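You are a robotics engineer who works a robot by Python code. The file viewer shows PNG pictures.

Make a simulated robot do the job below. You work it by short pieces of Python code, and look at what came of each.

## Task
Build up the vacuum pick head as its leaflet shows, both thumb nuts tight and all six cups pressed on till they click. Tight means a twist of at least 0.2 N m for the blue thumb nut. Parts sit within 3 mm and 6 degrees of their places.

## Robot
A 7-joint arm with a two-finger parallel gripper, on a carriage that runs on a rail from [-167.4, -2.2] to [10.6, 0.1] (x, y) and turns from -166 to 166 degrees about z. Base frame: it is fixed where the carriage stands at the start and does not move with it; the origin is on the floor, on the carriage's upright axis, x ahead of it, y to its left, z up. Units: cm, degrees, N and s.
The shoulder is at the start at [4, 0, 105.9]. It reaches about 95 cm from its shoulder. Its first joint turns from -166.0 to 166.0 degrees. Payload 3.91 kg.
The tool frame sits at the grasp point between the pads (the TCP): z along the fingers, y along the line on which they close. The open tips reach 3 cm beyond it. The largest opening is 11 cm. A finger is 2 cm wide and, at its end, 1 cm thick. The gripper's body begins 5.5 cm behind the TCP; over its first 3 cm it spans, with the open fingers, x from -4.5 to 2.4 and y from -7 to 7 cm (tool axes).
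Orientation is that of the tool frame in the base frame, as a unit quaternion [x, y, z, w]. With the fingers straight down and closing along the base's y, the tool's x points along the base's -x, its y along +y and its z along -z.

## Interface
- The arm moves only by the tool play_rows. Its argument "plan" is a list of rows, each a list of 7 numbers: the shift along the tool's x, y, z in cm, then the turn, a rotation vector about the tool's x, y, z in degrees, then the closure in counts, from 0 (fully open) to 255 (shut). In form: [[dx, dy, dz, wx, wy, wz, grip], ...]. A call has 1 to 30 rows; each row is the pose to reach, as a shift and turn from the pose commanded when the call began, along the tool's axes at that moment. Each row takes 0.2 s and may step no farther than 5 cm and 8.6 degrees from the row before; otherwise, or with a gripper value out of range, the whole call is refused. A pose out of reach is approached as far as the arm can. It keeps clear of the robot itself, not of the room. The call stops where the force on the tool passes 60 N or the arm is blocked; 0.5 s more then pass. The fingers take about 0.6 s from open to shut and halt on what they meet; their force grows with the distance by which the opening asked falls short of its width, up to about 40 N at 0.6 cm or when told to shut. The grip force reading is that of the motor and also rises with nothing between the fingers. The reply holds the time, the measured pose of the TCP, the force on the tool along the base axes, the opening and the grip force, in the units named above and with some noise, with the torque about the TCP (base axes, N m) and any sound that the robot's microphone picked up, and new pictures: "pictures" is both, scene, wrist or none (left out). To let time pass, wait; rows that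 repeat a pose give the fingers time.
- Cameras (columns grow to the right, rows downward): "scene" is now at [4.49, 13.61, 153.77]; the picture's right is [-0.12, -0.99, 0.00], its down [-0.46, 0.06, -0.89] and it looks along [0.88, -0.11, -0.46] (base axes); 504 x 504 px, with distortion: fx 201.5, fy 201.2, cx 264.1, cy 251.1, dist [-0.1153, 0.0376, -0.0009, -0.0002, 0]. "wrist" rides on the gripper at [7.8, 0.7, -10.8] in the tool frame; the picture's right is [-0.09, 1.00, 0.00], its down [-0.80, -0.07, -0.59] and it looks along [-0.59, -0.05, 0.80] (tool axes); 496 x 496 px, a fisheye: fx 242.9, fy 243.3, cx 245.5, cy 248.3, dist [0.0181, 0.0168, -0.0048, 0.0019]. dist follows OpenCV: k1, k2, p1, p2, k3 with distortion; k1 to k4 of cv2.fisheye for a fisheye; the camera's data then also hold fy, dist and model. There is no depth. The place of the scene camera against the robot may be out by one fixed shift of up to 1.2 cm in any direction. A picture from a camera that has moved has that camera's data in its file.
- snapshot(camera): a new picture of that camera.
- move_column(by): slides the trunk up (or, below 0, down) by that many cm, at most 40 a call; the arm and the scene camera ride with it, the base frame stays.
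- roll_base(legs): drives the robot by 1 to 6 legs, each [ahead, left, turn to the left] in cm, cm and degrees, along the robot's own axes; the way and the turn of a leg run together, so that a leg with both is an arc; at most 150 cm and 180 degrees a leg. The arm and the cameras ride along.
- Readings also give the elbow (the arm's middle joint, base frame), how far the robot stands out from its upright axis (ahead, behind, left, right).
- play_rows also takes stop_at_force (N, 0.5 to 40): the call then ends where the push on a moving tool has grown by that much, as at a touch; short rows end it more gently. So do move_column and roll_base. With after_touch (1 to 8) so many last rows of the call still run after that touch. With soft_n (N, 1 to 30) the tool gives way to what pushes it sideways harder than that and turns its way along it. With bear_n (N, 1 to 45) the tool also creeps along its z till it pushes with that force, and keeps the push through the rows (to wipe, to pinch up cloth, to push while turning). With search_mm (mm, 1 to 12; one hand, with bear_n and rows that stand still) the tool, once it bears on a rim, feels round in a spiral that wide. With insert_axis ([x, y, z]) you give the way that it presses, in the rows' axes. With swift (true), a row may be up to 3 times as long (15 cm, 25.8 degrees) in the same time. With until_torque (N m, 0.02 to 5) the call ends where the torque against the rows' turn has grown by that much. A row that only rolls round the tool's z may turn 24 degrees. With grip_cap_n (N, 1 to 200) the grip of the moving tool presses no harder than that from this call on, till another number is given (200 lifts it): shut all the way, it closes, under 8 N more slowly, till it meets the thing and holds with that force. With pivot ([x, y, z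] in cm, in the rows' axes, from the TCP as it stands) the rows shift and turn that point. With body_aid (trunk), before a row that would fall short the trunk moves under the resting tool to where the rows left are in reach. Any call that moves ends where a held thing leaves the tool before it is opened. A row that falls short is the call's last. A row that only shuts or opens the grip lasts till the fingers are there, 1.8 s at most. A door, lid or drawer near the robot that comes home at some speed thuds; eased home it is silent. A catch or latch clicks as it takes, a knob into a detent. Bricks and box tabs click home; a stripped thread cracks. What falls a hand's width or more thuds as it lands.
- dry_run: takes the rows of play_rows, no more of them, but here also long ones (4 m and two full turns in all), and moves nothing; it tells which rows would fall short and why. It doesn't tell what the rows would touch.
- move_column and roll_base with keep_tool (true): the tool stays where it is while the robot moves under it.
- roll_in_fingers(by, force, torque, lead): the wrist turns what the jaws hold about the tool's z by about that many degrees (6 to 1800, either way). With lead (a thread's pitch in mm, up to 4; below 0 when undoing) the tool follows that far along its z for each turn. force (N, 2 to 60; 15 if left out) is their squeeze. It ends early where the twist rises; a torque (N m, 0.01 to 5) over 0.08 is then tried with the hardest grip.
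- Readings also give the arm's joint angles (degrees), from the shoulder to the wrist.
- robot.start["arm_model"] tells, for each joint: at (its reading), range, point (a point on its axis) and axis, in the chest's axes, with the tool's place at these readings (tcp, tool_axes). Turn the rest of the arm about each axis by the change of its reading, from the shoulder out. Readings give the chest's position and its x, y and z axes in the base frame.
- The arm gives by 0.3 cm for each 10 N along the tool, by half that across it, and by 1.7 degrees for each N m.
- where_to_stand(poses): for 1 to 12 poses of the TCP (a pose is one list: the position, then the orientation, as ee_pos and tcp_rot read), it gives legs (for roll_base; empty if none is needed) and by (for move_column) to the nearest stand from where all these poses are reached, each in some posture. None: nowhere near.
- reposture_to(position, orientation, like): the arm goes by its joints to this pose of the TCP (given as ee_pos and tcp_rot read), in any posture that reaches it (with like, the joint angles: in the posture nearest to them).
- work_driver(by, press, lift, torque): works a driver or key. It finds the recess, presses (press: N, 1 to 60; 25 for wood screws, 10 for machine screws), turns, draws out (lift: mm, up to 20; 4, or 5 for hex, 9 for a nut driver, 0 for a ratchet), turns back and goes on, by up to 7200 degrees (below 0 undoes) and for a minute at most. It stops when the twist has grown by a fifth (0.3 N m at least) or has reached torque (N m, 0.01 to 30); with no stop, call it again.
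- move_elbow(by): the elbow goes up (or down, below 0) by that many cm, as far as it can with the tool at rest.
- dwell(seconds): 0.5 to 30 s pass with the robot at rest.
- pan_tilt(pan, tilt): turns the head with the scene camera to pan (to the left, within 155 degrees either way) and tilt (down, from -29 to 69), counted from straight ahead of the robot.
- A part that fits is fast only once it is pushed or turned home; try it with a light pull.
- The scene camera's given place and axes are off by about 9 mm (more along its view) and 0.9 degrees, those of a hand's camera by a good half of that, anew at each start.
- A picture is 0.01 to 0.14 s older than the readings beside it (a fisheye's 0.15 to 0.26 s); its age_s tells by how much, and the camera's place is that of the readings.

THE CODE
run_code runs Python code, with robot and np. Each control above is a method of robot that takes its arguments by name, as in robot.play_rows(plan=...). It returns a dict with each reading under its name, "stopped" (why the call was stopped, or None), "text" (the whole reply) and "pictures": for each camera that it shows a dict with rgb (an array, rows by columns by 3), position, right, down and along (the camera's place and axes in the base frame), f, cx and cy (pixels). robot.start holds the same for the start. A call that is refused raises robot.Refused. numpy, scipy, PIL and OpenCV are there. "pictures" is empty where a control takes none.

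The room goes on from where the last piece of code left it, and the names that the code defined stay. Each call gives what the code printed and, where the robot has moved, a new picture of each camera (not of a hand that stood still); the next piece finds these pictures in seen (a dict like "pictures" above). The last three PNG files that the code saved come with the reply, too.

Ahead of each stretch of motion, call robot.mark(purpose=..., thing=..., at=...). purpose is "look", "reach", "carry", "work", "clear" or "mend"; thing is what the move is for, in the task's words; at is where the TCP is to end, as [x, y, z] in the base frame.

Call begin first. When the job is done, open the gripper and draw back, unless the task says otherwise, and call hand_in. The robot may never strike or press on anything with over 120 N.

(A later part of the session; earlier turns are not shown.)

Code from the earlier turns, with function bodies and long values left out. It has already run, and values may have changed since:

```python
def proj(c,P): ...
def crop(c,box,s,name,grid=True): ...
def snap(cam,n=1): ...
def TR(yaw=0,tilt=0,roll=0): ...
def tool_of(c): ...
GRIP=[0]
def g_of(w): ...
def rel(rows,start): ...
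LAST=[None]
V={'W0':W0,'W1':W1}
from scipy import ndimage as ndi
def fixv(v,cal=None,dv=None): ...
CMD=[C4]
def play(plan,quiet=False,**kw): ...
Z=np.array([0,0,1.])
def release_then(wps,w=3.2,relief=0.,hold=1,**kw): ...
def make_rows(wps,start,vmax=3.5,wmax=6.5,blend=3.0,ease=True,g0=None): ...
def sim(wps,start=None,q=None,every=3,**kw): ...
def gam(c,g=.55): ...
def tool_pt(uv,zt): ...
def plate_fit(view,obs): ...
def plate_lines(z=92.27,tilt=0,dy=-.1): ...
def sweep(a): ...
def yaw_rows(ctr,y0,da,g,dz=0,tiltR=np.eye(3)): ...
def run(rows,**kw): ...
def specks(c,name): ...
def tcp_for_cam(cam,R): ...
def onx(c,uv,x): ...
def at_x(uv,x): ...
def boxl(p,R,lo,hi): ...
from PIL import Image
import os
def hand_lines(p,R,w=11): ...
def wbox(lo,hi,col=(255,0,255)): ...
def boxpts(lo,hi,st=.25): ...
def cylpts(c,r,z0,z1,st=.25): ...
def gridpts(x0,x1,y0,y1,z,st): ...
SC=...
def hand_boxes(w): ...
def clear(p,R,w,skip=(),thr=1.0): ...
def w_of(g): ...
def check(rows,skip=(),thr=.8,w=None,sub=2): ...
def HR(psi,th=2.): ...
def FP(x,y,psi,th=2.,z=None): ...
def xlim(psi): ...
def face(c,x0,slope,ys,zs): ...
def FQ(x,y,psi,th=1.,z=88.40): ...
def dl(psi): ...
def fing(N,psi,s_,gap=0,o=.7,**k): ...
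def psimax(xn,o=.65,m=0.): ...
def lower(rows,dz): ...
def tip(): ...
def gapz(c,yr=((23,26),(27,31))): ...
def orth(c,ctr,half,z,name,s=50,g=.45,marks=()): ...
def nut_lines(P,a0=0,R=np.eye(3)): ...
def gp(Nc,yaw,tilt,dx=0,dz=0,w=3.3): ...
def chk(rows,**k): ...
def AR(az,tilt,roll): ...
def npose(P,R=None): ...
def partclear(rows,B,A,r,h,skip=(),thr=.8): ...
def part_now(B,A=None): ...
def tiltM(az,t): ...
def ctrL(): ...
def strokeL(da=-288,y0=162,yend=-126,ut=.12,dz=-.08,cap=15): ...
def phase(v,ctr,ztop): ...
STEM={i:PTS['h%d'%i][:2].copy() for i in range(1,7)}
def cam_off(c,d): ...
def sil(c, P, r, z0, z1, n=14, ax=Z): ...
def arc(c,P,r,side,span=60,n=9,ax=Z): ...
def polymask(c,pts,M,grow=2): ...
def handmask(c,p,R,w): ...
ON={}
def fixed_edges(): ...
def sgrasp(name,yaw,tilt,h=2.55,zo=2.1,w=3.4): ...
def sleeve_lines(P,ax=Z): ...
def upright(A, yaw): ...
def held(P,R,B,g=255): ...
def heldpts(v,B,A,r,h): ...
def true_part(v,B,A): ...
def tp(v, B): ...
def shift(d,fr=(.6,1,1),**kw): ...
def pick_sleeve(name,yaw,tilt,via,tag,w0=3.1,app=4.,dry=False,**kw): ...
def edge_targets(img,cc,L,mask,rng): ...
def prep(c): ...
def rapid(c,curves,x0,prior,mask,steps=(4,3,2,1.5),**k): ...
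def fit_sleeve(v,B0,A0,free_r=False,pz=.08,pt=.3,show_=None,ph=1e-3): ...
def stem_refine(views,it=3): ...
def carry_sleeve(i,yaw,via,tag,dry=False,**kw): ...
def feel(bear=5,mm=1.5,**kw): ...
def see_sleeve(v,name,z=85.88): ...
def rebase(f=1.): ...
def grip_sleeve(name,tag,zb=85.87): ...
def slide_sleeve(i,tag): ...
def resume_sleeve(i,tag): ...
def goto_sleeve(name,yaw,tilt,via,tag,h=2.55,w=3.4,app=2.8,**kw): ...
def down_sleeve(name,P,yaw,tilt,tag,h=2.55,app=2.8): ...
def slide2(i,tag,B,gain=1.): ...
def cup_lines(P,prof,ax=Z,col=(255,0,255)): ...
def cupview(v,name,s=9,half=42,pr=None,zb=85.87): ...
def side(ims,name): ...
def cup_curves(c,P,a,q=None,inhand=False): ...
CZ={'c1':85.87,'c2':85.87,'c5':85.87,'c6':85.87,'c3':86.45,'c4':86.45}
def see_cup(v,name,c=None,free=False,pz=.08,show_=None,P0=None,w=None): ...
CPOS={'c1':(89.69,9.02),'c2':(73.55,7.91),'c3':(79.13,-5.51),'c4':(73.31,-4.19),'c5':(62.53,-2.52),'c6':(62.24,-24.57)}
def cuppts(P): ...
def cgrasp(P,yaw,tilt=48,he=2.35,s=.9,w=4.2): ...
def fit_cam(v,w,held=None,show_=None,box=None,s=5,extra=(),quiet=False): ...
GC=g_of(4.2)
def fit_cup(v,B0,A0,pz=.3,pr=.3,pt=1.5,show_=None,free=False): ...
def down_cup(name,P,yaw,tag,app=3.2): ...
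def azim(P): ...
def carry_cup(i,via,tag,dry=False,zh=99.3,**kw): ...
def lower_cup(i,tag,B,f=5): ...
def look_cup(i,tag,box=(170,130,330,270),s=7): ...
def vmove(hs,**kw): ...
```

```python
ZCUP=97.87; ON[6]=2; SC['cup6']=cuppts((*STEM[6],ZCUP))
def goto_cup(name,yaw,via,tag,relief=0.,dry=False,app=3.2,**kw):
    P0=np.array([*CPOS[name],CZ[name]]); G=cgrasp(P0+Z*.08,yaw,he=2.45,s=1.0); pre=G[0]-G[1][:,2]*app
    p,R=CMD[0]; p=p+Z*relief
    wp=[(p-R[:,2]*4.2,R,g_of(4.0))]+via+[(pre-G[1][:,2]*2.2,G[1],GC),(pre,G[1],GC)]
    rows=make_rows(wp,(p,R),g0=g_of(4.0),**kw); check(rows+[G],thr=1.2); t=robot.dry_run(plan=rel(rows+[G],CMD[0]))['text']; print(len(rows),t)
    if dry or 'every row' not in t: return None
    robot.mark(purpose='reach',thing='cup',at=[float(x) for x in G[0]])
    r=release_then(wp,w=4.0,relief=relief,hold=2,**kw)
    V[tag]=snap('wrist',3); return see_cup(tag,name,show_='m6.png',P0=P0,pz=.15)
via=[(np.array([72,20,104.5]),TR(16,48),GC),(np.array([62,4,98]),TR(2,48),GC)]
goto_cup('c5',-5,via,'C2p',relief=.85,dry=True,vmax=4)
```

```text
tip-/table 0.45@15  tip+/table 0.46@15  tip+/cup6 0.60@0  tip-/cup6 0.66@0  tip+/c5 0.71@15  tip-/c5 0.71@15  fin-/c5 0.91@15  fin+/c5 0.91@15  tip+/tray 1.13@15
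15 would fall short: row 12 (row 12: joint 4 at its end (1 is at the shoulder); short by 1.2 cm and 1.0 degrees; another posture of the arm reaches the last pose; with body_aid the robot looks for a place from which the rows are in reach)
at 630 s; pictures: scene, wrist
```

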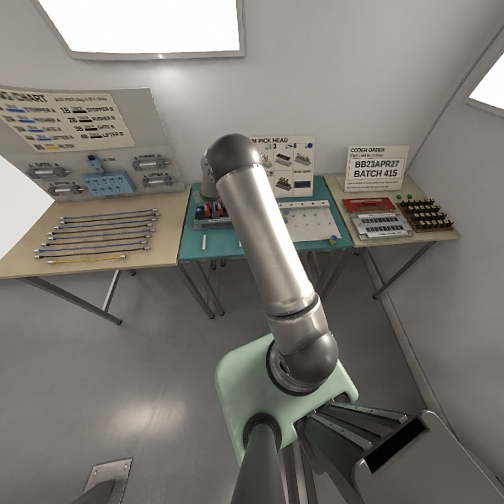

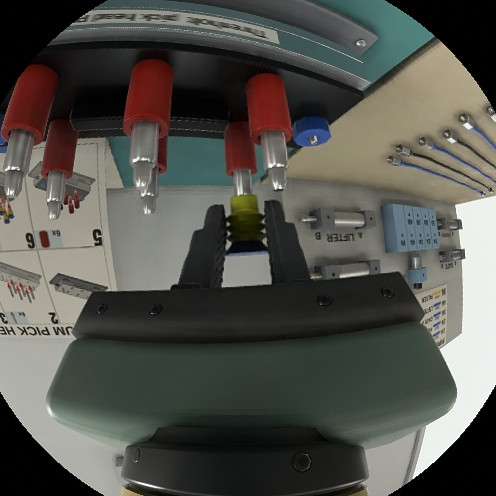

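```python
def goto_cup(name,yaw,via,tag,relief=0.,dry=False,app=3.2,adir=None,**kw):
    P0=np.array([*CPOS[name],CZ[name]]); G=cgrasp(P0+Z*.08,yaw,he=2.45,s=1.0); ad=-G[1][:,2] if adir is None else np.array(adir,float)/np.linalg.norm(adir); pre=G[0]+ad*app
    p,R=CMD[0]; p=p+Z*relief; AD[0]=ad*app
    wp=[(p-R[:,2]*4.2,R,g_of(4.0))]+via+[(pre+ad*2.2,G[1],GC),(pre,G[1],GC)]
    rows=make_rows(wp,(p,R),g0=g_of(4.0),**kw); check(rows+[G],thr=1.2); t=robot.dry_run(plan=rel(rows+[G],CMD[0]))['text']; print(len(rows),t)
    if dry or 'every row' not in t: return None
    robot.mark(purpose='reach',thing='cup',at=[float(x) for x in G[0]])
    r=release_then(wp,w=4.0,relief=relief,hold=2,**kw)
    V[tag]=snap('wrist',3); return see_cup(tag,name,show_='m6.png',P0=P0,pz=.15)
AD=[None]
def down_cup(name,P,yaw,tag):
    rebase(1.); G=cgrasp(P,yaw,he=2.45,s=1.0)
    r=run([(G[0]+AD[0]*a,G[1],G[2]) for a in(.72,.4,.14,0)])
    r=play([[0,0,0,0,0,0,255]]*2,grip_cap_n=35,pictures='wrist')
    V[tag]=snap('wrist',3); p,R=tool_of(V[tag]); SC.pop(name,None)
    return fit_cup(tag,R.T@(P-p),R.T@Z,pr=.15,pz=.15,pt=.4,show_='m5.png')
via=[(np.array([72,20,104.5]),TR(16,48),GC),(np.array([63,4,99]),TR(-4,48),GC)]
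P=goto_cup('c5',-15,via,'C2p',relief=.85,adir=(-.2,0,1),app=3.0,vmax=4)
```

```text
tip+/c5 0.43@15  tip+/table 0.49@15  tip-/table 0.50@15  tip-/c5 0.59@15  tip+/cup6 0.60@0  tip-/cup6 0.66@0  tip+/tray 0.73@15  fin-/c5 0.91@15  fin+/c5 0.91@15
15 every row is in reach
t 633.8 stop None F [1.5, 0.5, 0.2] T [-0.03, 0.02, 0.0] open 4.12 ff 0.0 q [7.8, 38.3, -11.6, 141.8, 11.7, -45.6, 9.2]
    {'mean force': [0.23, -0.2, 0.44]}
    p [59.723 -1.975 92.115] ypr [-14.839  47.922  -0.058] rep-cmd [-0.14 -0.01  0.18] [ 0.2 -0.1 -0.1]
C2p c5 [62.63 -2.65 86.05]  75 0.28
at 634 s; pictures: scene, wrist, m6.png
```

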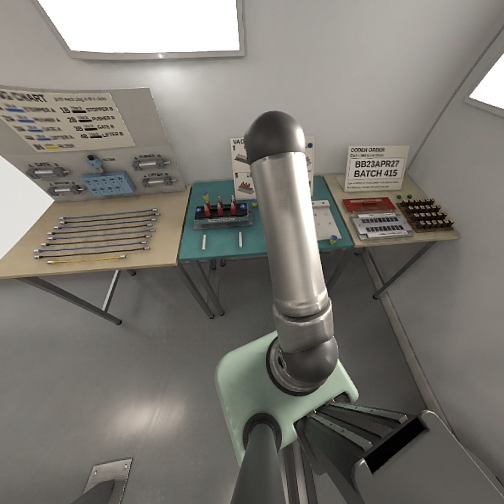

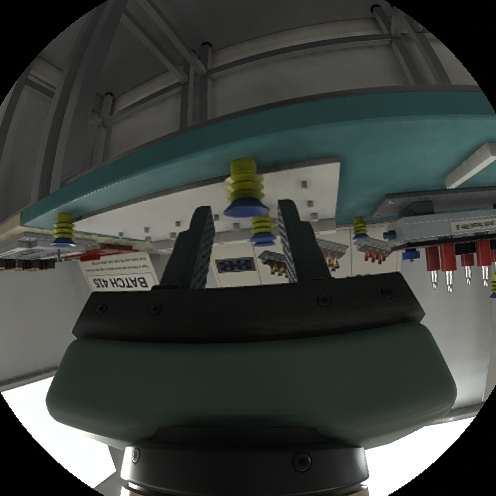

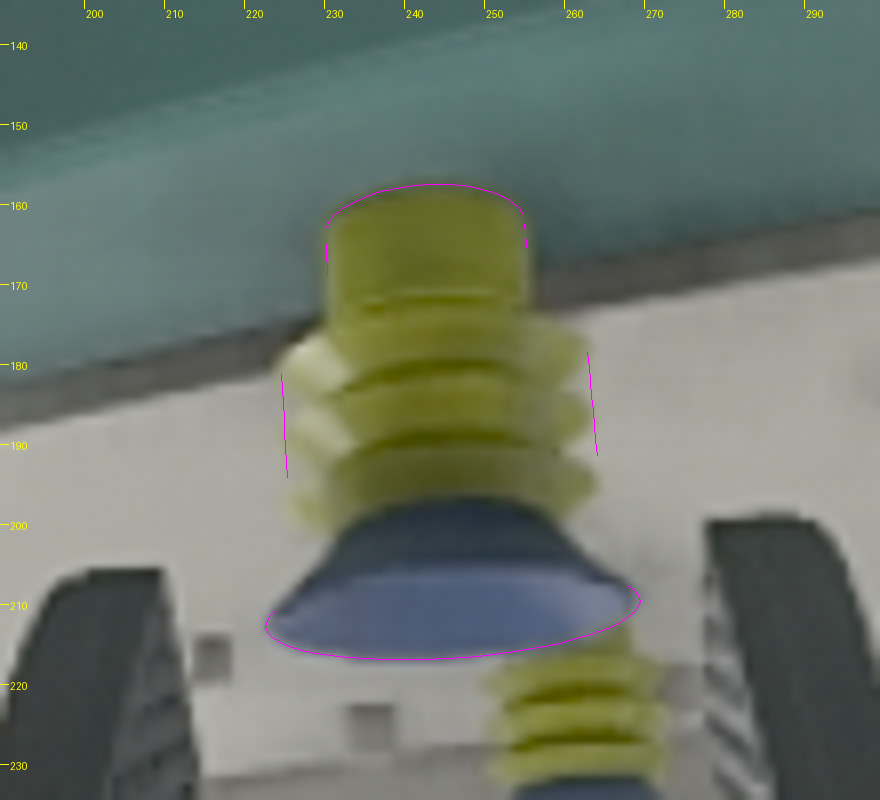

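```python
CB,CA,x=down_cup('c5',P,-15,'C2g'); print(CB,CA)
Image.open('m5.png').save('m7.png')
b0=CMD[0][0]+CMD[0][1]@CB
via=[(b0+[.6,.3,6],CMD[0][1]),((73,12,100.2),upright(CA,8)),((82.3,24.4,100.3),None)]
if LAST[0]['opening']<2.8 and abs(x[0])<.3 and abs(x[2])<.35: P,B2,A2=carry_cup(5,via,'C2h',vmax=4,zh=99.1)
```

```text
t 634.9 stop None F [-0.4, -0.1, 0.5] T [-0.03, 0.03, 0.01] open 4.12 ff 0.1 q [8.9, 43.9, -10.8, 138.9, 11.1, -48.2, 10.4]
    p [60.697 -2.183 89.235] ypr [-14.887  47.791  -0.05 ] rep-cmd [ 0.15 -0.09  0.14] [ 0.1 -0.2 -0. ]
t 635.9 stop None F [0.8, 0.5, 0.6] T [0.02, -0.02, 0.03] open 2.45 ff 30.4 q [8.8, 43.9, -10.8, 138.9, 11.1, -48.2, 10.5]
    {'mean force': [0.04, 0.34, 0.13]}
    p [60.697 -2.173 89.247] ypr [-14.906  47.803  -0.026] rep-cmd [ 0.15 -0.08  0.15] [ 0.1 -0.2 -0. ]
C2g cup [ 0.052  0.009  0.031  0.174 -0.113 -0.    -0.    -0.   ] 74 0.23 sd [0.1  0.02 0.02 0.33 0.36] bottom [62.68 -2.65 86.08]
[0.975 0.053 3.633] [-0.743 -0.002 -0.669]
all clear
part: {'s5': (0.47, 13)}
14
every row is in reach
t 639.2 stop None F [-0.6, 0.7, 0.2] T [0.03, 0.02, 0.01] open 2.46 ff 31.0 q [0.8, 41.8, -0.3, 95.5, -0.6, -5.0, 0.8]
    {'mean force': [0.24, 0.1, 0.14]}
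    p [ 81.544  24.181 102.249] ypr [18.831 47.856  0.013] rep-cmd [ 0.15 -0.17 -0.01] [-0.3 -0.1  0.2]
C2h cup [-0.003 -0.039 -0.016  0.038 -0.002  0.    -0.     0.   ] 74 0.28 sd [0.02 0.02 0.01 0.15 0.15] bottom [83.47 24.85 99.07]
C2h cam off [-0.11  0.07  0.1  -0.01  0.02  0.02] 266 0.76 sd [0.03 0.02 0.03]
true [83.357 24.93  99.164] [ 0.004 -0.001  1.   ] stem [83.318 25.062] off [ 0.04 -0.13]
at 639 s; pictures: scene, wrist, m7.png, m5.png
```

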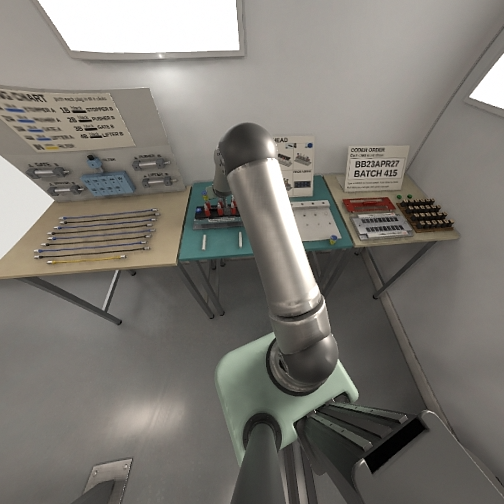

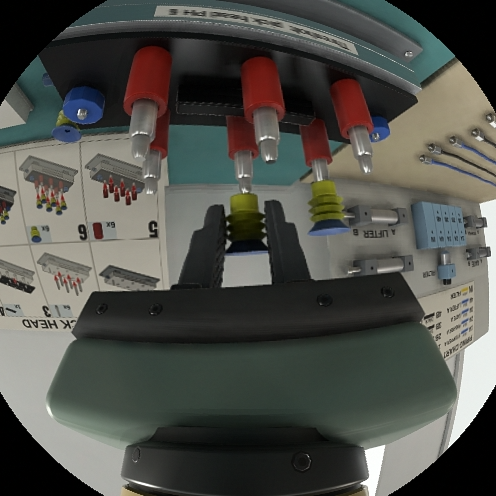

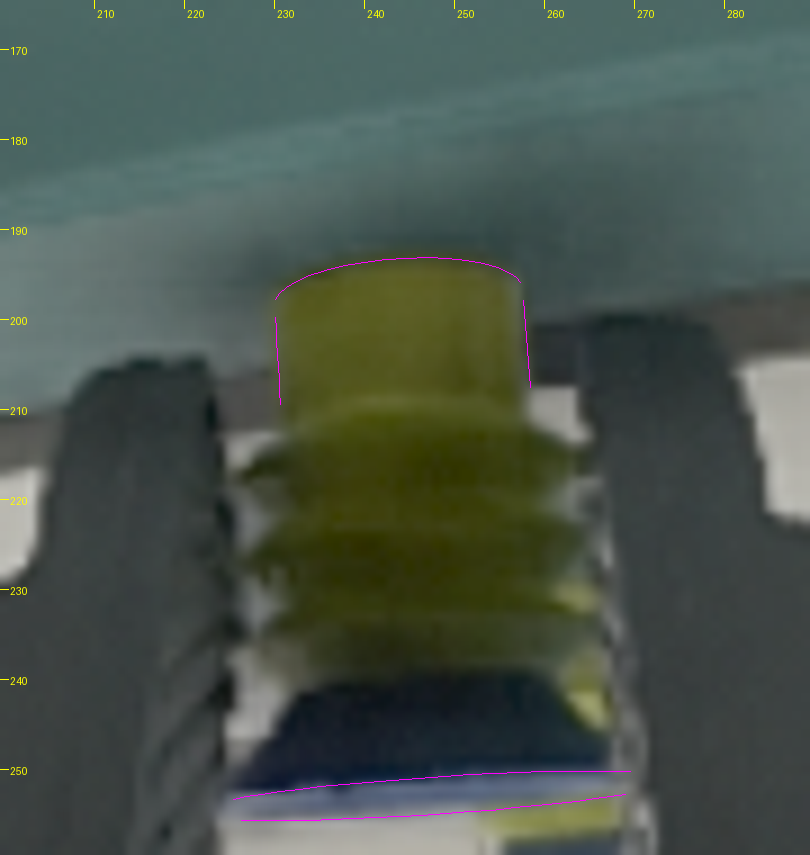

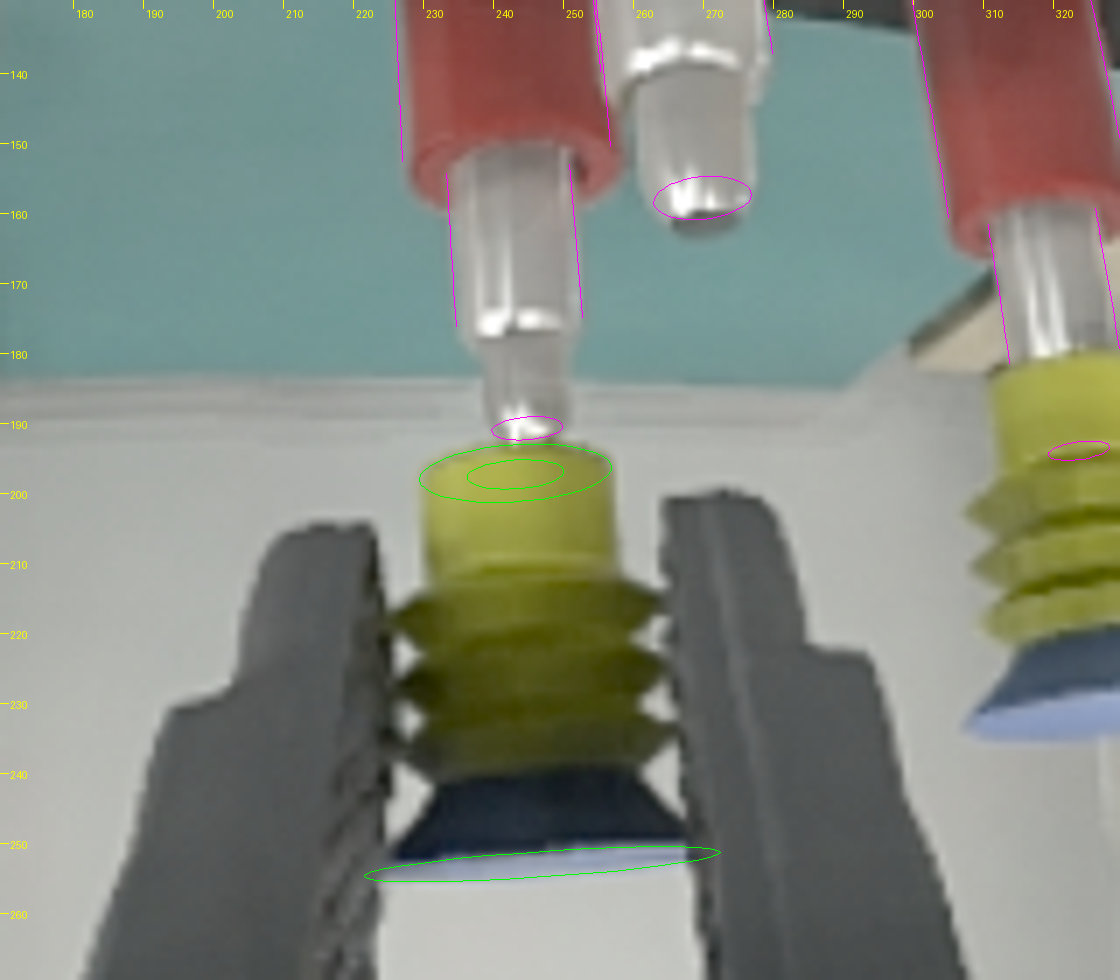

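```python
ZTIP=98.8
def press_cup(i,tag,B,f=8):
    P,a=true_part(tag,B,CA); d=np.r_[STEM[i]-P[:2],0]; p0=CMD[0][0]+d; print('true',P,'corr',d)
    robot.mark(purpose='work',thing='cup: press it on till it clicks, then a light pull',at=[float(x) for x in p0-Z*(P[2]-97.87)])
    zs=[z for z in(99.6,99.3) if z<P[2]-.15]+[min(P[2]-.03,99.1),98.92,98.7,98.45,98.2,97.95,97.75,97.55,97.35,97.15]
    r=run([(p0-Z*(P[2]-z),CMD[0][1],255) for z in zs],stop_at_force=f,pictures='wrist')
    Pn,B2,A2=look_cup(i,tag+'i'); heard=r.get('heard')
    if Pn[2]<98.05:
        if not r['stopped']: up=97.87-97.15
        else: up=0
        r2=vmove([up*.6+.1,up+.22,up+.3,up+.3,up+.3],pictures='wrist')
        Pm,_,_=look_cup(i,tag+'k'); ok=r2['mean force'][2]<-1.8 and Pm[2]<98.02
        print('heard',heard,'pull',r2['mean force'],'holds',ok); return ok
    print('not down; heard',heard); return False
ok=press_cup(5,'C2h',B2)
```

```text
true [83.357 24.93  99.164] corr [-0.039  0.132  0.   ]
t 641.7 stop stopped in row 10: the force on the tool changed by as much as was asked; the commanded pose now lies on the row's line, as far along as the tool got F [0.7, 2.5, 0.1] T [0.2, -0.23, 0.02] open 2.46 ff 31.0 q [0.6, 43.0, -0.5, 96.1, -0.5, -7.8, 0.8]
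    {'heard': 'snap', 'stopped in row 10': "the force on the tool changed by as much as was asked; the commanded pose now lies on the row's line, as far along as the tool got"}
    p [ 81.356  24.335 100.856] ypr [18.976 48.573 -0.067] rep-cmd [-0.   -0.15  0.61] [-0.1  0.6  0.1]
C2hi cup [-0.002 -0.037 -0.012  0.041  0.003  0.    -0.     0.   ] 74 0.22 sd [0.02 0.02 0.01 0.15 0.15] bottom [83.32 25.02 97.71]
C2hi cam off [-0.02  0.05  0.25 -0.   -0.   -0.  ] 247 0.79 sd [0.03 0.02 0.02]
true [83.294 25.071 97.962] [-0.009 -0.004  1.   ] stem [83.318 25.062] off [-0.02  0.01]
t 642.8 stop None F [1.5, 2.3, -2.5] T [0.24, -0.28, 0.01] open 2.46 ff 30.2 q [0.6, 43.0, -0.4, 96.1, -0.6, -7.5, 0.8]
    {'mean force': [1.92, 1.91, -2.78]}
    p [ 81.513  24.383 100.876] ypr [19.218 48.524 -0.315] rep-cmd [ 0.16  0.05 -0.28] [ 0.2 -0.  -0.2]
C2hk cup [-0.002 -0.038 -0.011  0.042  0.001  0.    -0.     0.   ] 74 0.23 sd [0.02 0.02 0.01 0.15 0.15] bottom [83.47 25.06 97.73]
C2hk cam off [-0.15  0.    0.23  0.01  0.01  0.01] 246 0.72 sd [0.03 0.02 0.02]
true [83.319 25.068 97.96 ] [-0.009 -0.002  1.   ] stem [83.318 25.062] off [0.   0.01]
heard snap pull [1.92, 1.91, -2.78] holds True
at 643 s; pictures: scene, wrist, m5.png
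```

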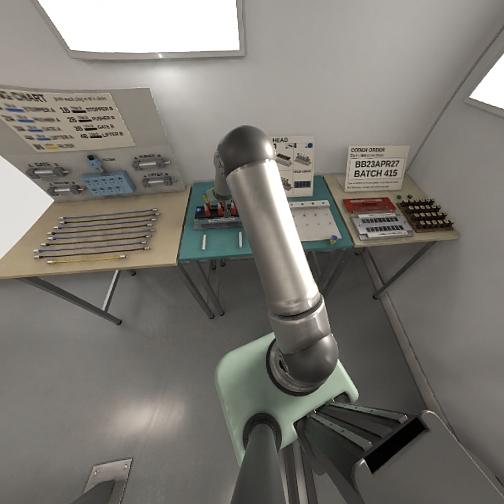

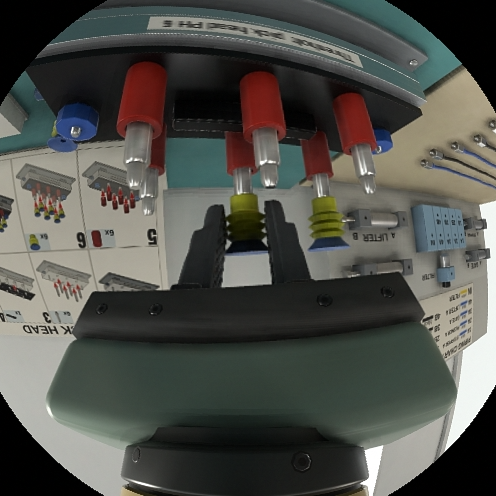

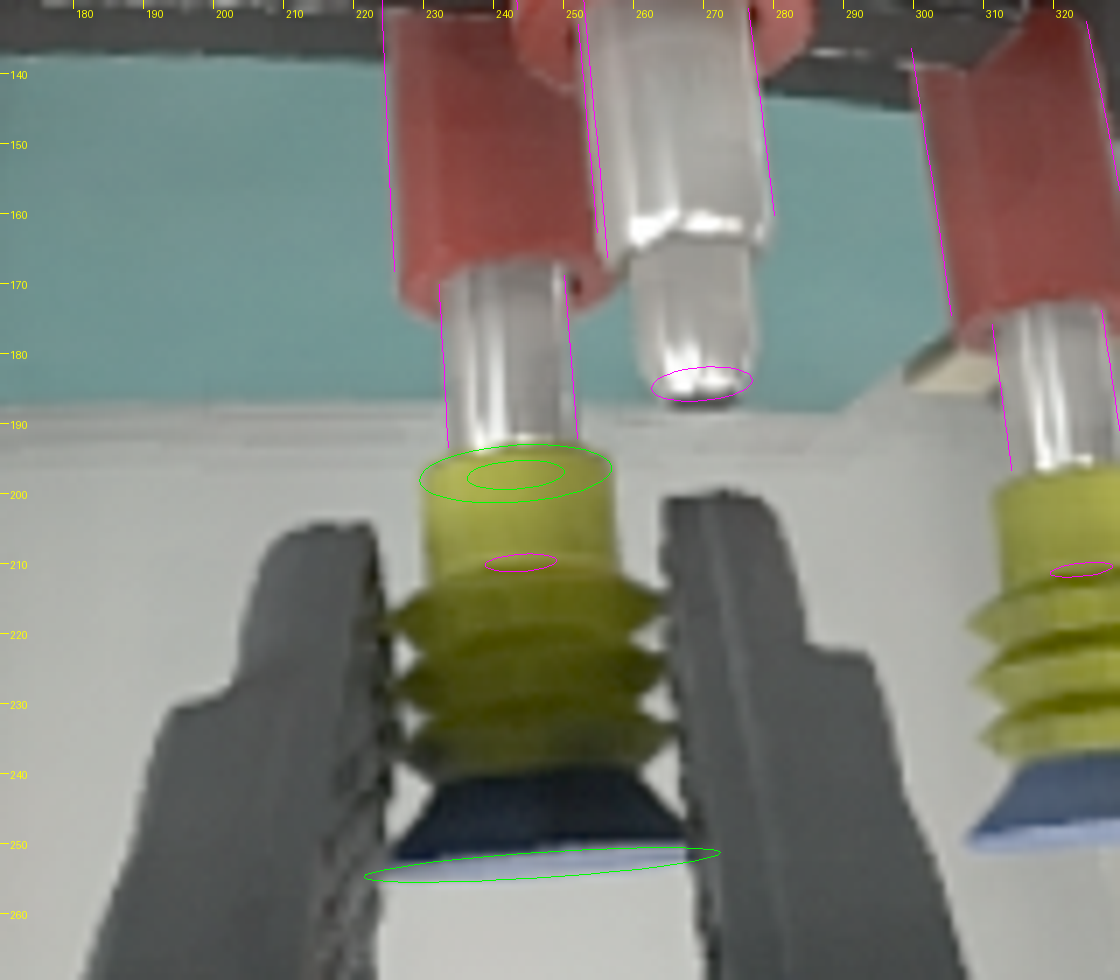

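```python
ON[5]=2; SC['cup5']=cuppts((*STEM[5],97.92))
via=[(np.array([73,14,103.5]),TR(12,48),GC),(np.array([68,0,97.5]),TR(-2,48),GC)]
P=goto_cup('c4',-5,via,'C3p',relief=-.28,vmax=4)
```

```text
tip+/tray 0.38@13  tip-/tray 0.38@13  tip+/cup5 0.63@0  tip-/cup5 0.70@0  tip+/c4 0.71@13  tip-/c4 0.71@13  fin-/c4 0.91@13  fin+/c4 0.91@13  tip+/table 1.03@13  tip-/table 1.07@13
13 every row is in reach
t 646.5 stop None F [-0.1, -0.1, 0.1] T [-0.02, 0.02, 0.0] open 4.15 ff 0.0 q [20.3, 41.2, -5.9, 126.9, -3.8, -35.6, 5.9]
    {'mean force': [0.38, -0.37, 0.51]}
    p [68.603 -3.695 91.892] ypr [-4.712 47.46  -0.488] rep-cmd [-0.19  0.1   0.18] [ 0.3 -0.5 -0.5]
C3p c4 [73.31 -4.14 86.65]  76 0.36
at 647 s; pictures: scene, wrist, m6.png
```

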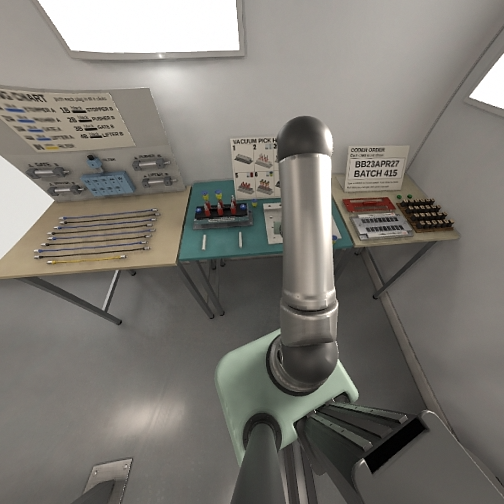

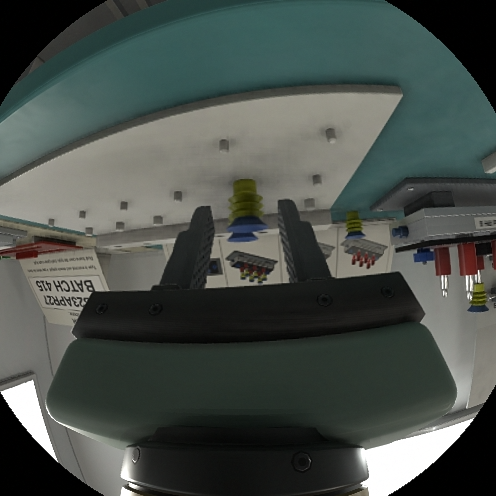

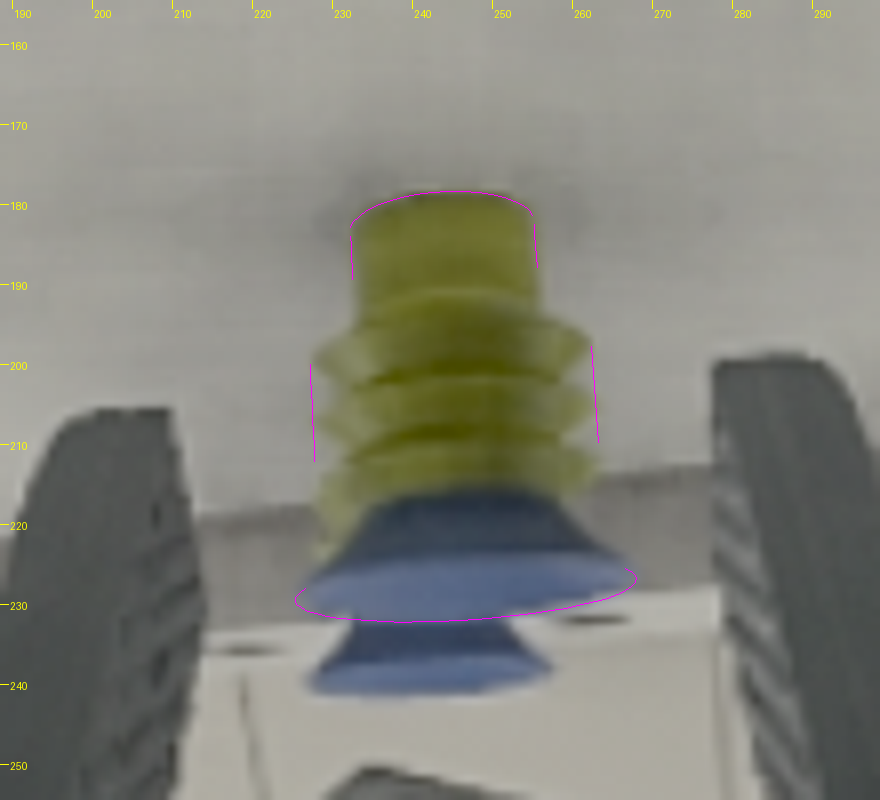

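```python
Pp=P.copy()
CB,CA,x=down_cup('c4',P,-5,'C3g'); print(CB,CA)
Image.open('m5.png').save('m7.png')
b0=CMD[0][0]+CMD[0][1]@CB
via=[(b0+[0,0,6.5],CMD[0][1]),((77,8,100.3),upright(CA,7)),((82.7,18.2,100.3),None)]
if LAST[0]['opening']<2.8 and abs(x[0])<.3 and abs(x[2])<.35: P,B2,A2=carry_cup(4,via,'C3h',vmax=3.6,zh=99.2)
```

```text
t 647.7 stop None F [0.1, -0.3, -0.2] T [0.04, 0.0, 0.01] open 4.15 ff 0.0 q [21.2, 46.0, -5.3, 121.4, -4.4, -35.4, 6.6]
    p [71.288 -4.114 89.699] ypr [-5.25  48.032  0.18 ] rep-cmd [ 0.12 -0.16  0.01] [-0.2  0.   0.2]
t 648.9 stop None F [0.7, 0.9, 0.3] T [0.0, -0.01, -0.02] open 2.44 ff 32.0 q [21.2, 46.0, -5.3, 121.4, -4.4, -35.4, 6.6]
    {'mean force': [0.14, -0.03, 0.22]}
    p [71.278 -4.114 89.71 ] ypr [-5.254 48.04   0.185] rep-cmd [ 0.11 -0.16  0.02] [-0.3  0.   0.2]
C3g cup [ 0.042 -0.137 -0.046 -0.042  0.016 -0.     0.    -0.   ] 74 0.21 sd [0.08 0.02 0.02 0.33 0.37] bottom [73.34 -4.28 86.6 ]
[0.927 0.007 3.62 ] [-0.743  0.002 -0.669]
all clear
part: {'pegs': (0.46, 0), 's4': (0.57, 12)}
13
every row is in reach
t 652.0 stop None F [0.0, 0.2, 0.5] T [-0.02, -0.01, -0.03] open 2.44 ff 31.7 q [5.2, 39.9, -0.9, 99.1, -4.0, -6.9, 4.4]
    {'mean force': [-0.3, 0.32, 0.22]}
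    p [ 81.595  18.384 102.301] ypr [14.075 47.911  0.13 ] rep-cmd [ 0.14 -0.15 -0.01] [-0.1 -0.1 -0.1]
C3h cup [ 0.     0.002 -0.006 -0.023  0.004  0.     0.    -0.   ] 74 0.21 sd [0.02 0.02 0.01 0.14 0.15] bottom [83.59 18.9  99.18]
C3h cam off [ 0.    0.01  0.26 -0.   -0.    0.01] 228 0.52 sd [0.03 0.02 0.03]
true [83.599 18.919 99.445] [0.001 0.001 1.   ] stem [83.453 19.062] off [ 0.15 -0.14]
at 652 s; pictures: scene, wrist, m7.png, m5.png
```

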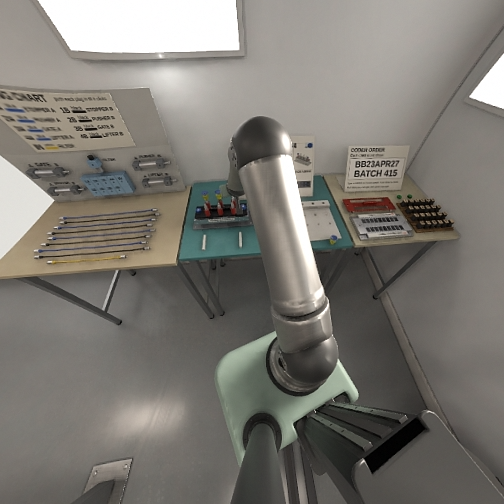

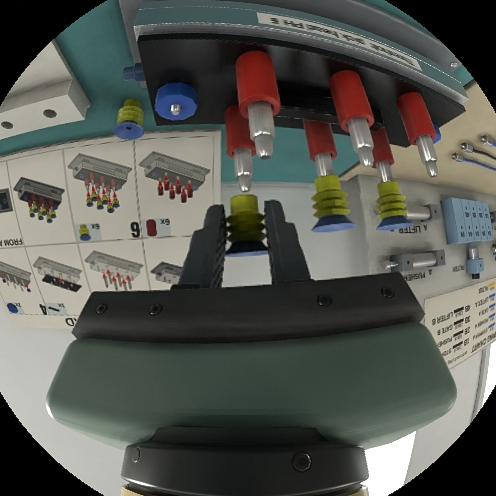

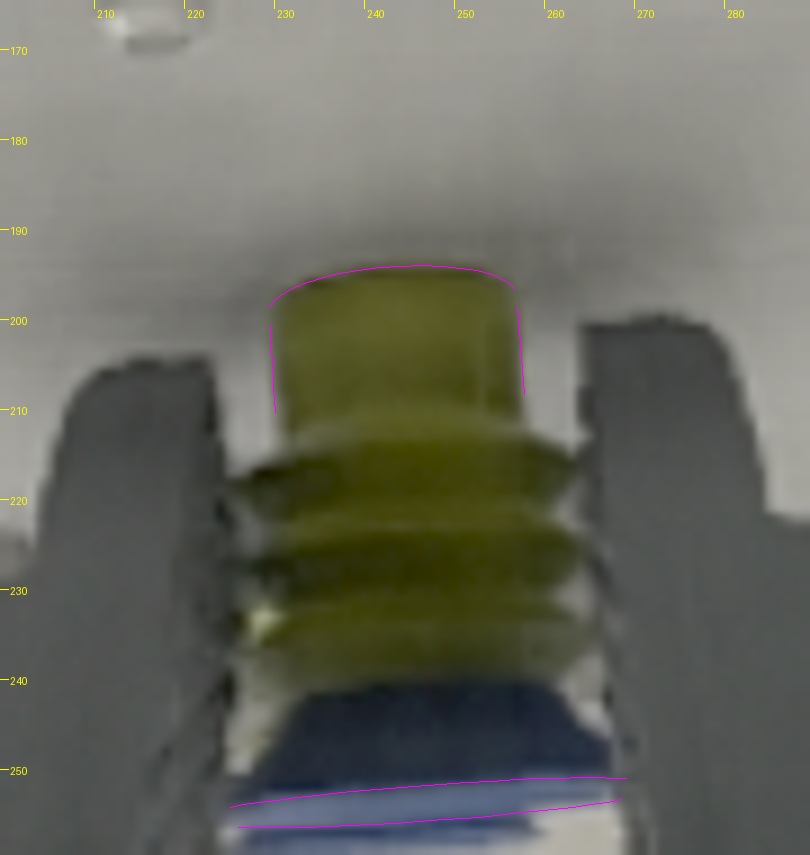

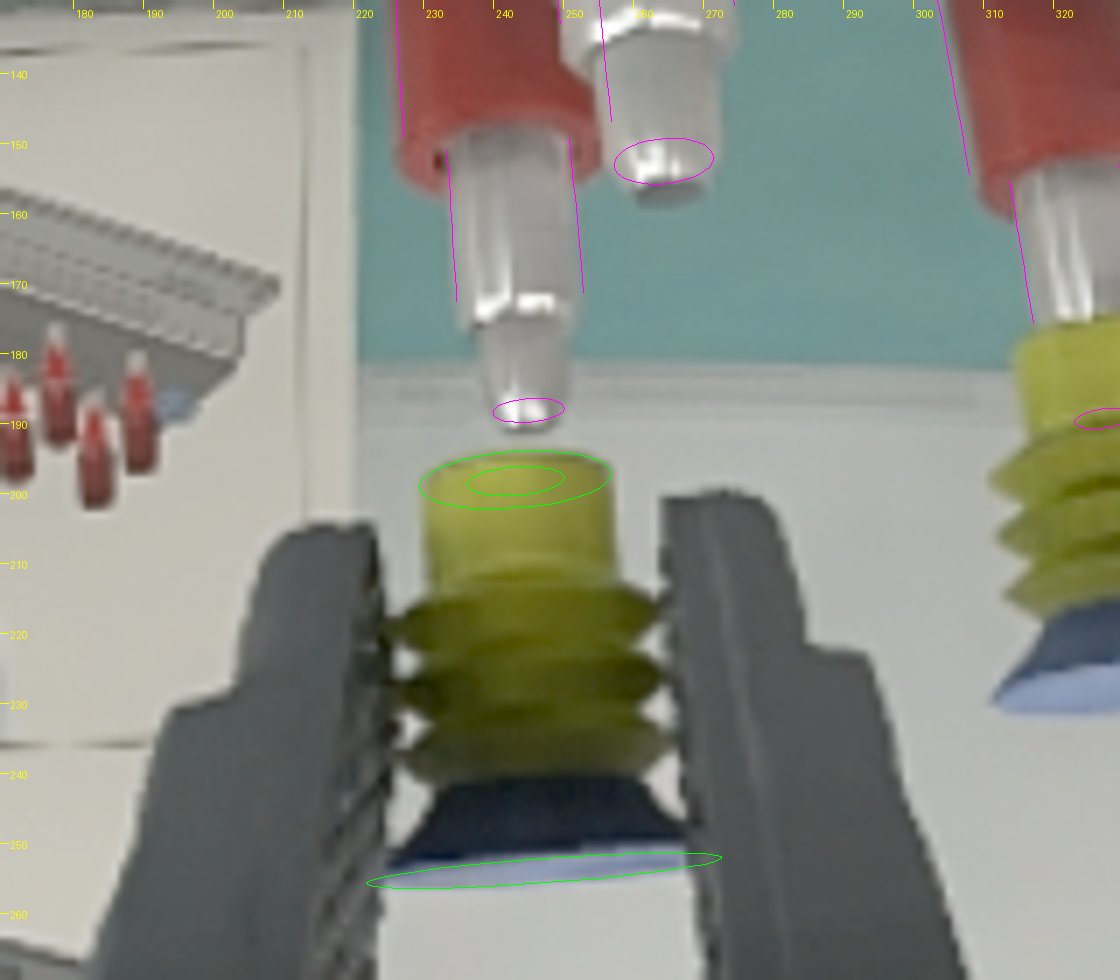

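```python
STEM[4]=STEM[4]+np.array([0,-.04])
ok=press_cup(4,'C3h',B2)
```

```text
true [83.599 18.919 99.445] corr [-0.145  0.102  0.   ]
t 654.4 stop stopped in row 9: the force on the tool changed by as much as was asked; the commanded pose now lies on the row's line, as far along as the tool got F [-0.6, 1.0, 0.2] T [0.0, -0.03, -0.02] open 2.44 ff 31.6 q [4.7, 41.2, -1.2, 99.8, -3.7, -9.3, 4.4]
    {'heard': 'snap', 'stopped in row 9': "the force on the tool changed by as much as was asked; the commanded pose now lies on the row's line, as far along as the tool got"}
    p [ 81.319  18.461 100.728] ypr [13.829 48.123  0.463] rep-cmd [ 0.01 -0.18  0.71] [-0.3  0.1  0.3]
C3hi cup [ 0.001  0.005 -0.004 -0.016  0.003 -0.     0.    -0.   ] 74 0.2 sd [0.02 0.02 0.01 0.14 0.15] bottom [83.33 19.   97.62]
C3hi cam off [-0.05 -0.01  0.24  0.02  0.   -0.04] 238 0.57 sd [0.03 0.03 0.03]
true [83.28  18.98  97.857] [-0.002 -0.004  1.   ] stem [83.453 19.022] off [-0.17 -0.04]
t 655.4 stop None F [-1.1, 0.3, -5.1] T [-0.04, 0.09, 0.03] open 2.44 ff 31.9 q [4.7, 41.1, -1.2, 99.6, -3.7, -8.6, 4.4]
    {'mean force': [-0.05, 0.0, -5.51]}
    p [ 81.583  18.592 100.855] ypr [13.968 47.98   0.356] rep-cmd [ 0.26  0.13 -0.17] [ 0.1 -0.1 -0.1]
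C3hk cup [ 0.     0.004 -0.004 -0.017  0.003  0.     0.    -0.   ] 74 0.2 sd [0.02 0.02 0.01 0.14 0.15] bottom [83.58 19.12 97.74]
C3hk cam off [-0.23 -0.1   0.22 -0.01  0.01 -0.01] 230 0.66 sd [0.04 0.03 0.03]
true [83.353 19.02  97.954] [ 0.001 -0.001  1.   ] stem [83.453 19.022] off [-0.1 -0. ]
heard snap pull [-0.05, 0.0, -5.51] holds True
at 655 s; pictures: scene, wrist, m5.png
```

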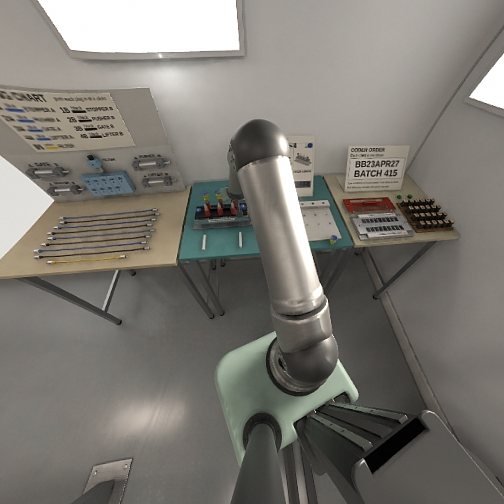

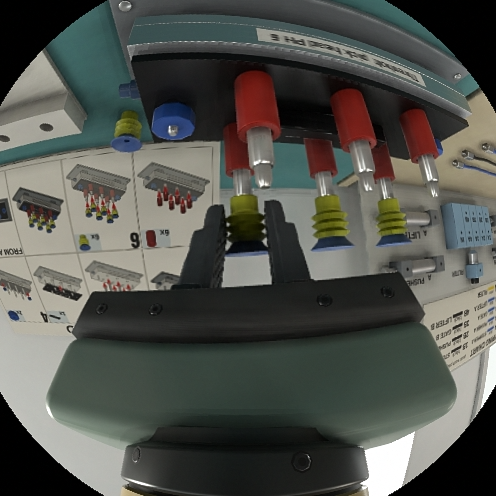

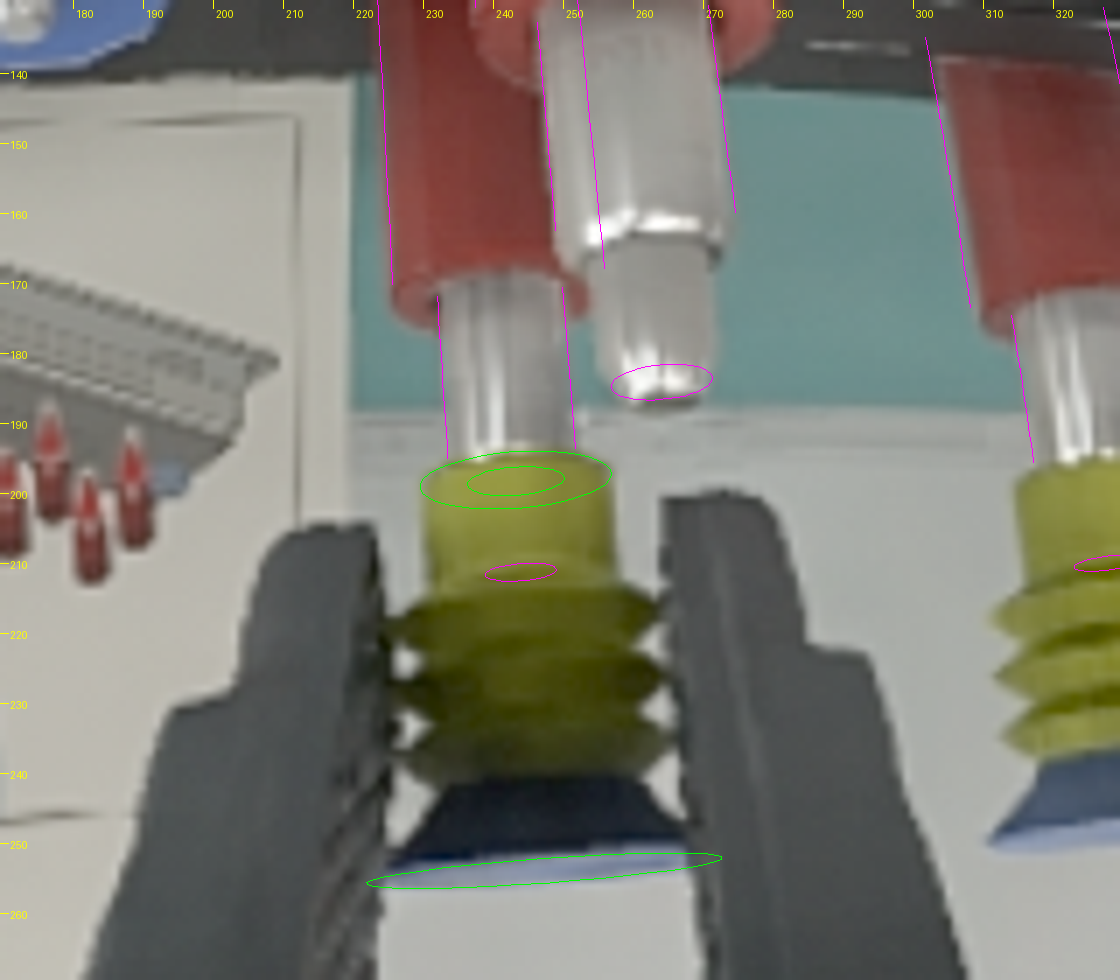

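```python
ims=[]
for v in('C3hi','C3hk','C2hi','C2hk','C1j','C1k'):
    crop(gam(V[v],.6),(218,150,268,215),5,'_t.png'); ims.append(Image.open('_t.png').copy())
side(ims,'m6.png'); os.remove('_t.png')
zs=np.arange(90.8,93,.01)
for v in('C1p','S6i','C3p','W32','W30'):
    c=fixv(v); out=[]
    for y0,y1 in((13.2,15),(16,18),(22,23.5),(27,29),(33,35),(35.5,37)):
        def pk(x0,lo,hi):
            im=face(c,x0,-.007,np.arange(y0,y1,.1),zs).mean(1); g=np.linalg.norm(np.gradient(ndi.gaussian_filter1d(im,2,axis=0),axis=0),axis=1); k=(zs>lo)&(zs<hi); return float(zs[k][g[k].argmax()])
        u=proj(c,np.array([77,(y0+y1)/2,92]))[0]
        out.append((y0,round(pk(77.0,91.65,92.15),2),round(pk(77.0,92.2,92.7),2),round(pk(76.53,91.15,91.6),2)) if 5<u[0]<490 and 5<u[1]<272 else None)
    print(v,out)
```

```text
C1p [(13.2, 91.65, 92.69, 91.51), (16, 91.84, 92.37, 91.47), (22, 91.84, 92.31, 91.46), (27, 91.79, 92.34, 91.45), (33, 91.78, 92.32, 91.48), (35.5, 91.81, 92.32, 91.45)]
S6i [(13.2, 91.75, 92.3, 91.32), (16, 91.75, 92.28, 91.43), (22, 91.78, 92.32, 91.29), (27, 91.81, 92.31, 91.4), (33, 91.83, 92.36, 91.39), (35.5, 91.86, 92.59, 91.39)]
C3p [(13.2, 91.91, 92.45, 91.55), (16, 91.92, 92.45, 91.57), None, None, None, None]
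W32 [None, (16, 91.85, 92.41, 91.34), (22, 91.86, 92.44, 91.47), (27, 91.87, 92.41, 91.35), (33, 91.88, 92.46, 91.44), None]
W30 [None, (16, 91.82, 92.37, 91.49), (22, 91.84, 92.39, 91.31), (27, 91.84, 92.39, 91.44), (33, 91.83, 92.39, 91.43), (35.5, 91.83, 92.4, 91.42)]
at 655 s; pictures: m6.png
```

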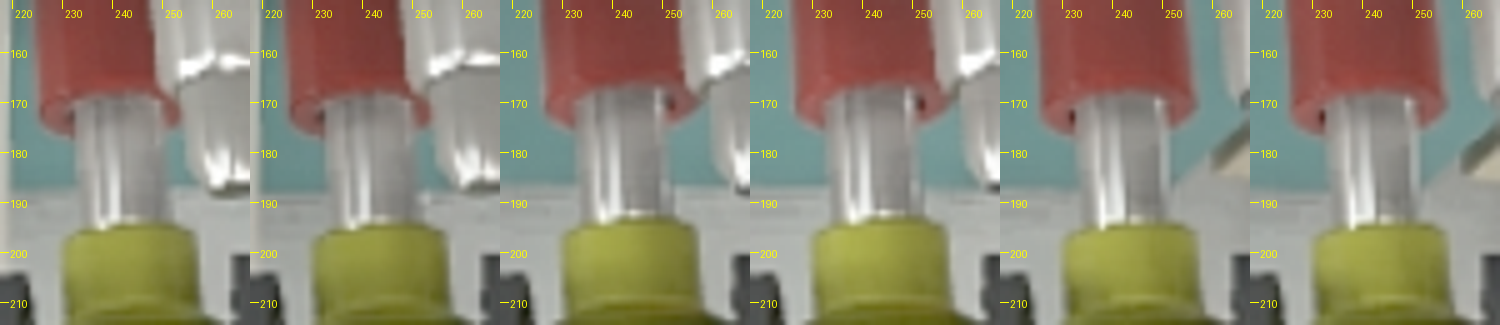

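```python
ON[4]=2; SC['cup4']=cuppts((*STEM[4],97.92))
for y in(15,20,25,30): print(y,end=' '); check([cgrasp((*CPOS['c3'],86.5),y,he=2.45,s=1.,w=w_) for w_ in(4.2,)],thr=.7); check([cgrasp((*CPOS['c3'],86.5),y,he=2.45,s=1.,w=2.45)],thr=.7,skip=('c3',))
for y in(10,14,18,22): print(y,end=' '); check([cgrasp((*CPOS['c1'],85.95),y,he=2.45,s=1.,w=4.0)],thr=1.3)
via=[(np.array([73.5,8,103]),TR(9,48),GC),(np.array([72,-5,98]),TR(10,48),GC)]
goto_cup('c3',25,via,'C4p',relief=-.28,vmax=4,dry=True)
G=cgrasp((*CPOS['c3'],86.5),25,he=2.45,s=1.); sim([(CMD[0][0]-CMD[0][1][:,2]*4.2,CMD[0][1])]+via+[(G[0]-G[1][:,2]*5.4,G[1]),G],every=2,vmax=4)
```

```text
15 tip+/tray 0.35@0  tip-/tray 0.35@0  tip+/pegs 0.67@0
tip+/pegs 0.12@0  tip-/tray 0.35@0  tip+/tray 0.36@0
20 tip-/tray 0.35@0  tip+/tray 0.36@0  tip-/pegs 0.68@0
tip+/pegs 0.20@0  tip+/tray 0.35@0  tip-/tray 0.37@0
25 tip-/tray 0.35@0  tip+/tray 0.35@0  tip-/pegs 0.56@0
tip+/pegs 0.28@0  tip-/tray 0.35@0  tip+/tray 0.35@0
30 tip-/tray 0.35@0  tip+/tray 0.35@0  tip-/pegs 0.49@0
tip+/tray 0.34@0  tip-/tray 0.35@0  tip+/pegs 0.36@0
10 black/block -0.26@0  black/plate -0.10@0  green/plate 0.31@0  black/nut1 0.45@0  tip-/table 0.45@0  green/nut1 0.47@0  tip+/table 0.48@0  tip-/c1 0.62@0  tip+/c1 0.62@0  fin+/block 0.65@0  green/block 0.69@0  fin-/rack 0.75@0  fin-/c1 0.83@0  fin+/c1 0.84@0  fin+/plate 1.19@0  jaw+/block 1.20@0  tip+/base 1.25@0
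14 black/block 0.14@0  black/plate 0.38@0  tip-/table 0.45@0  tip+/table 0.51@0  fin-/rack 0.59@0  tip+/c1 0.62@0  tip-/c1 0.62@0  fin+/c1 0.82@0  fin-/c1 0.82@0  fin+/block 0.89@0  green/block 0.92@0  black/nut1 0.95@0  green/plate 0.98@0  green/nut1 1.07@0  tip+/base 1.13@0  cam/tray 1.16@0  tip-/rack 1.16@0
18 tip+/table 0.45@0  fin-/rack 0.46@0  tip-/table 0.50@0  tip+/c1 0.62@0  tip-/c1 0.62@0  black/block 0.72@0  fin+/c1 0.83@0  fin-/c1 0.84@0  black/plate 0.91@0  tip+/base 1.02@0  tip-/rack 1.04@0  fin+/block 1.10@0  cam/tray 1.15@0
22 fin-/rack 0.35@0  tip+/table 0.46@0  tip-/table 0.46@0  tip-/c1 0.62@0  tip+/c1 0.63@0  fin-/c1 0.82@0  fin+/c1 0.83@0  tip+/base 0.91@0  tip-/rack 0.94@0  cam/tray 1.15@0  black/block 1.29@0  fin+/block 1.30@0
tip-/tray 0.38@14  tip+/tray 0.38@14  tip-/pegs 0.56@14  tip+/cup4 0.70@0  tip-/c3 0.71@14  tip+/c3 0.71@14  tip-/cup4 0.73@0  tip+/pegs 0.87@14  fin+/c3 0.91@14  fin-/c3 0.92@14  tip+/table 1.03@14  tip-/table 1.03@14
14 every row is in reach
0 [ 80.3  18.2 102. ] [  5.  39.  -1. 102.  -4.  -9.   4.] 0.0
2 [ 76.6  14.2 103.5] [  8.  32.  -0. 111.  -5. -12.   5.] 0.0
4 [ 73.6   7.5 102.7] [ 17.  29.   2. 119.  -9. -17.   5.] 0.0
6 [ 72.7   0.7 100.2] [ 31.  32.   8. 121. -22. -21.   8.] 0.0
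8 [72.3 -5.3 97.3] [ 44.  37.  12. 119. -36. -23.  11.] 0.0
10 [73.7 -7.6 93.4] [ 59.  48.  25. 111. -63. -19.  16.] 0.0
12 [76.4 -6.8 90.3] [ 56.  54.  25. 105. -63. -18.  15.] 0.0
14 [77.2 -6.4 89.5] [ 55.  55.  24. 103. -62. -18.  14.] 0.0
at 655 s; pictures: scene, wrist
```

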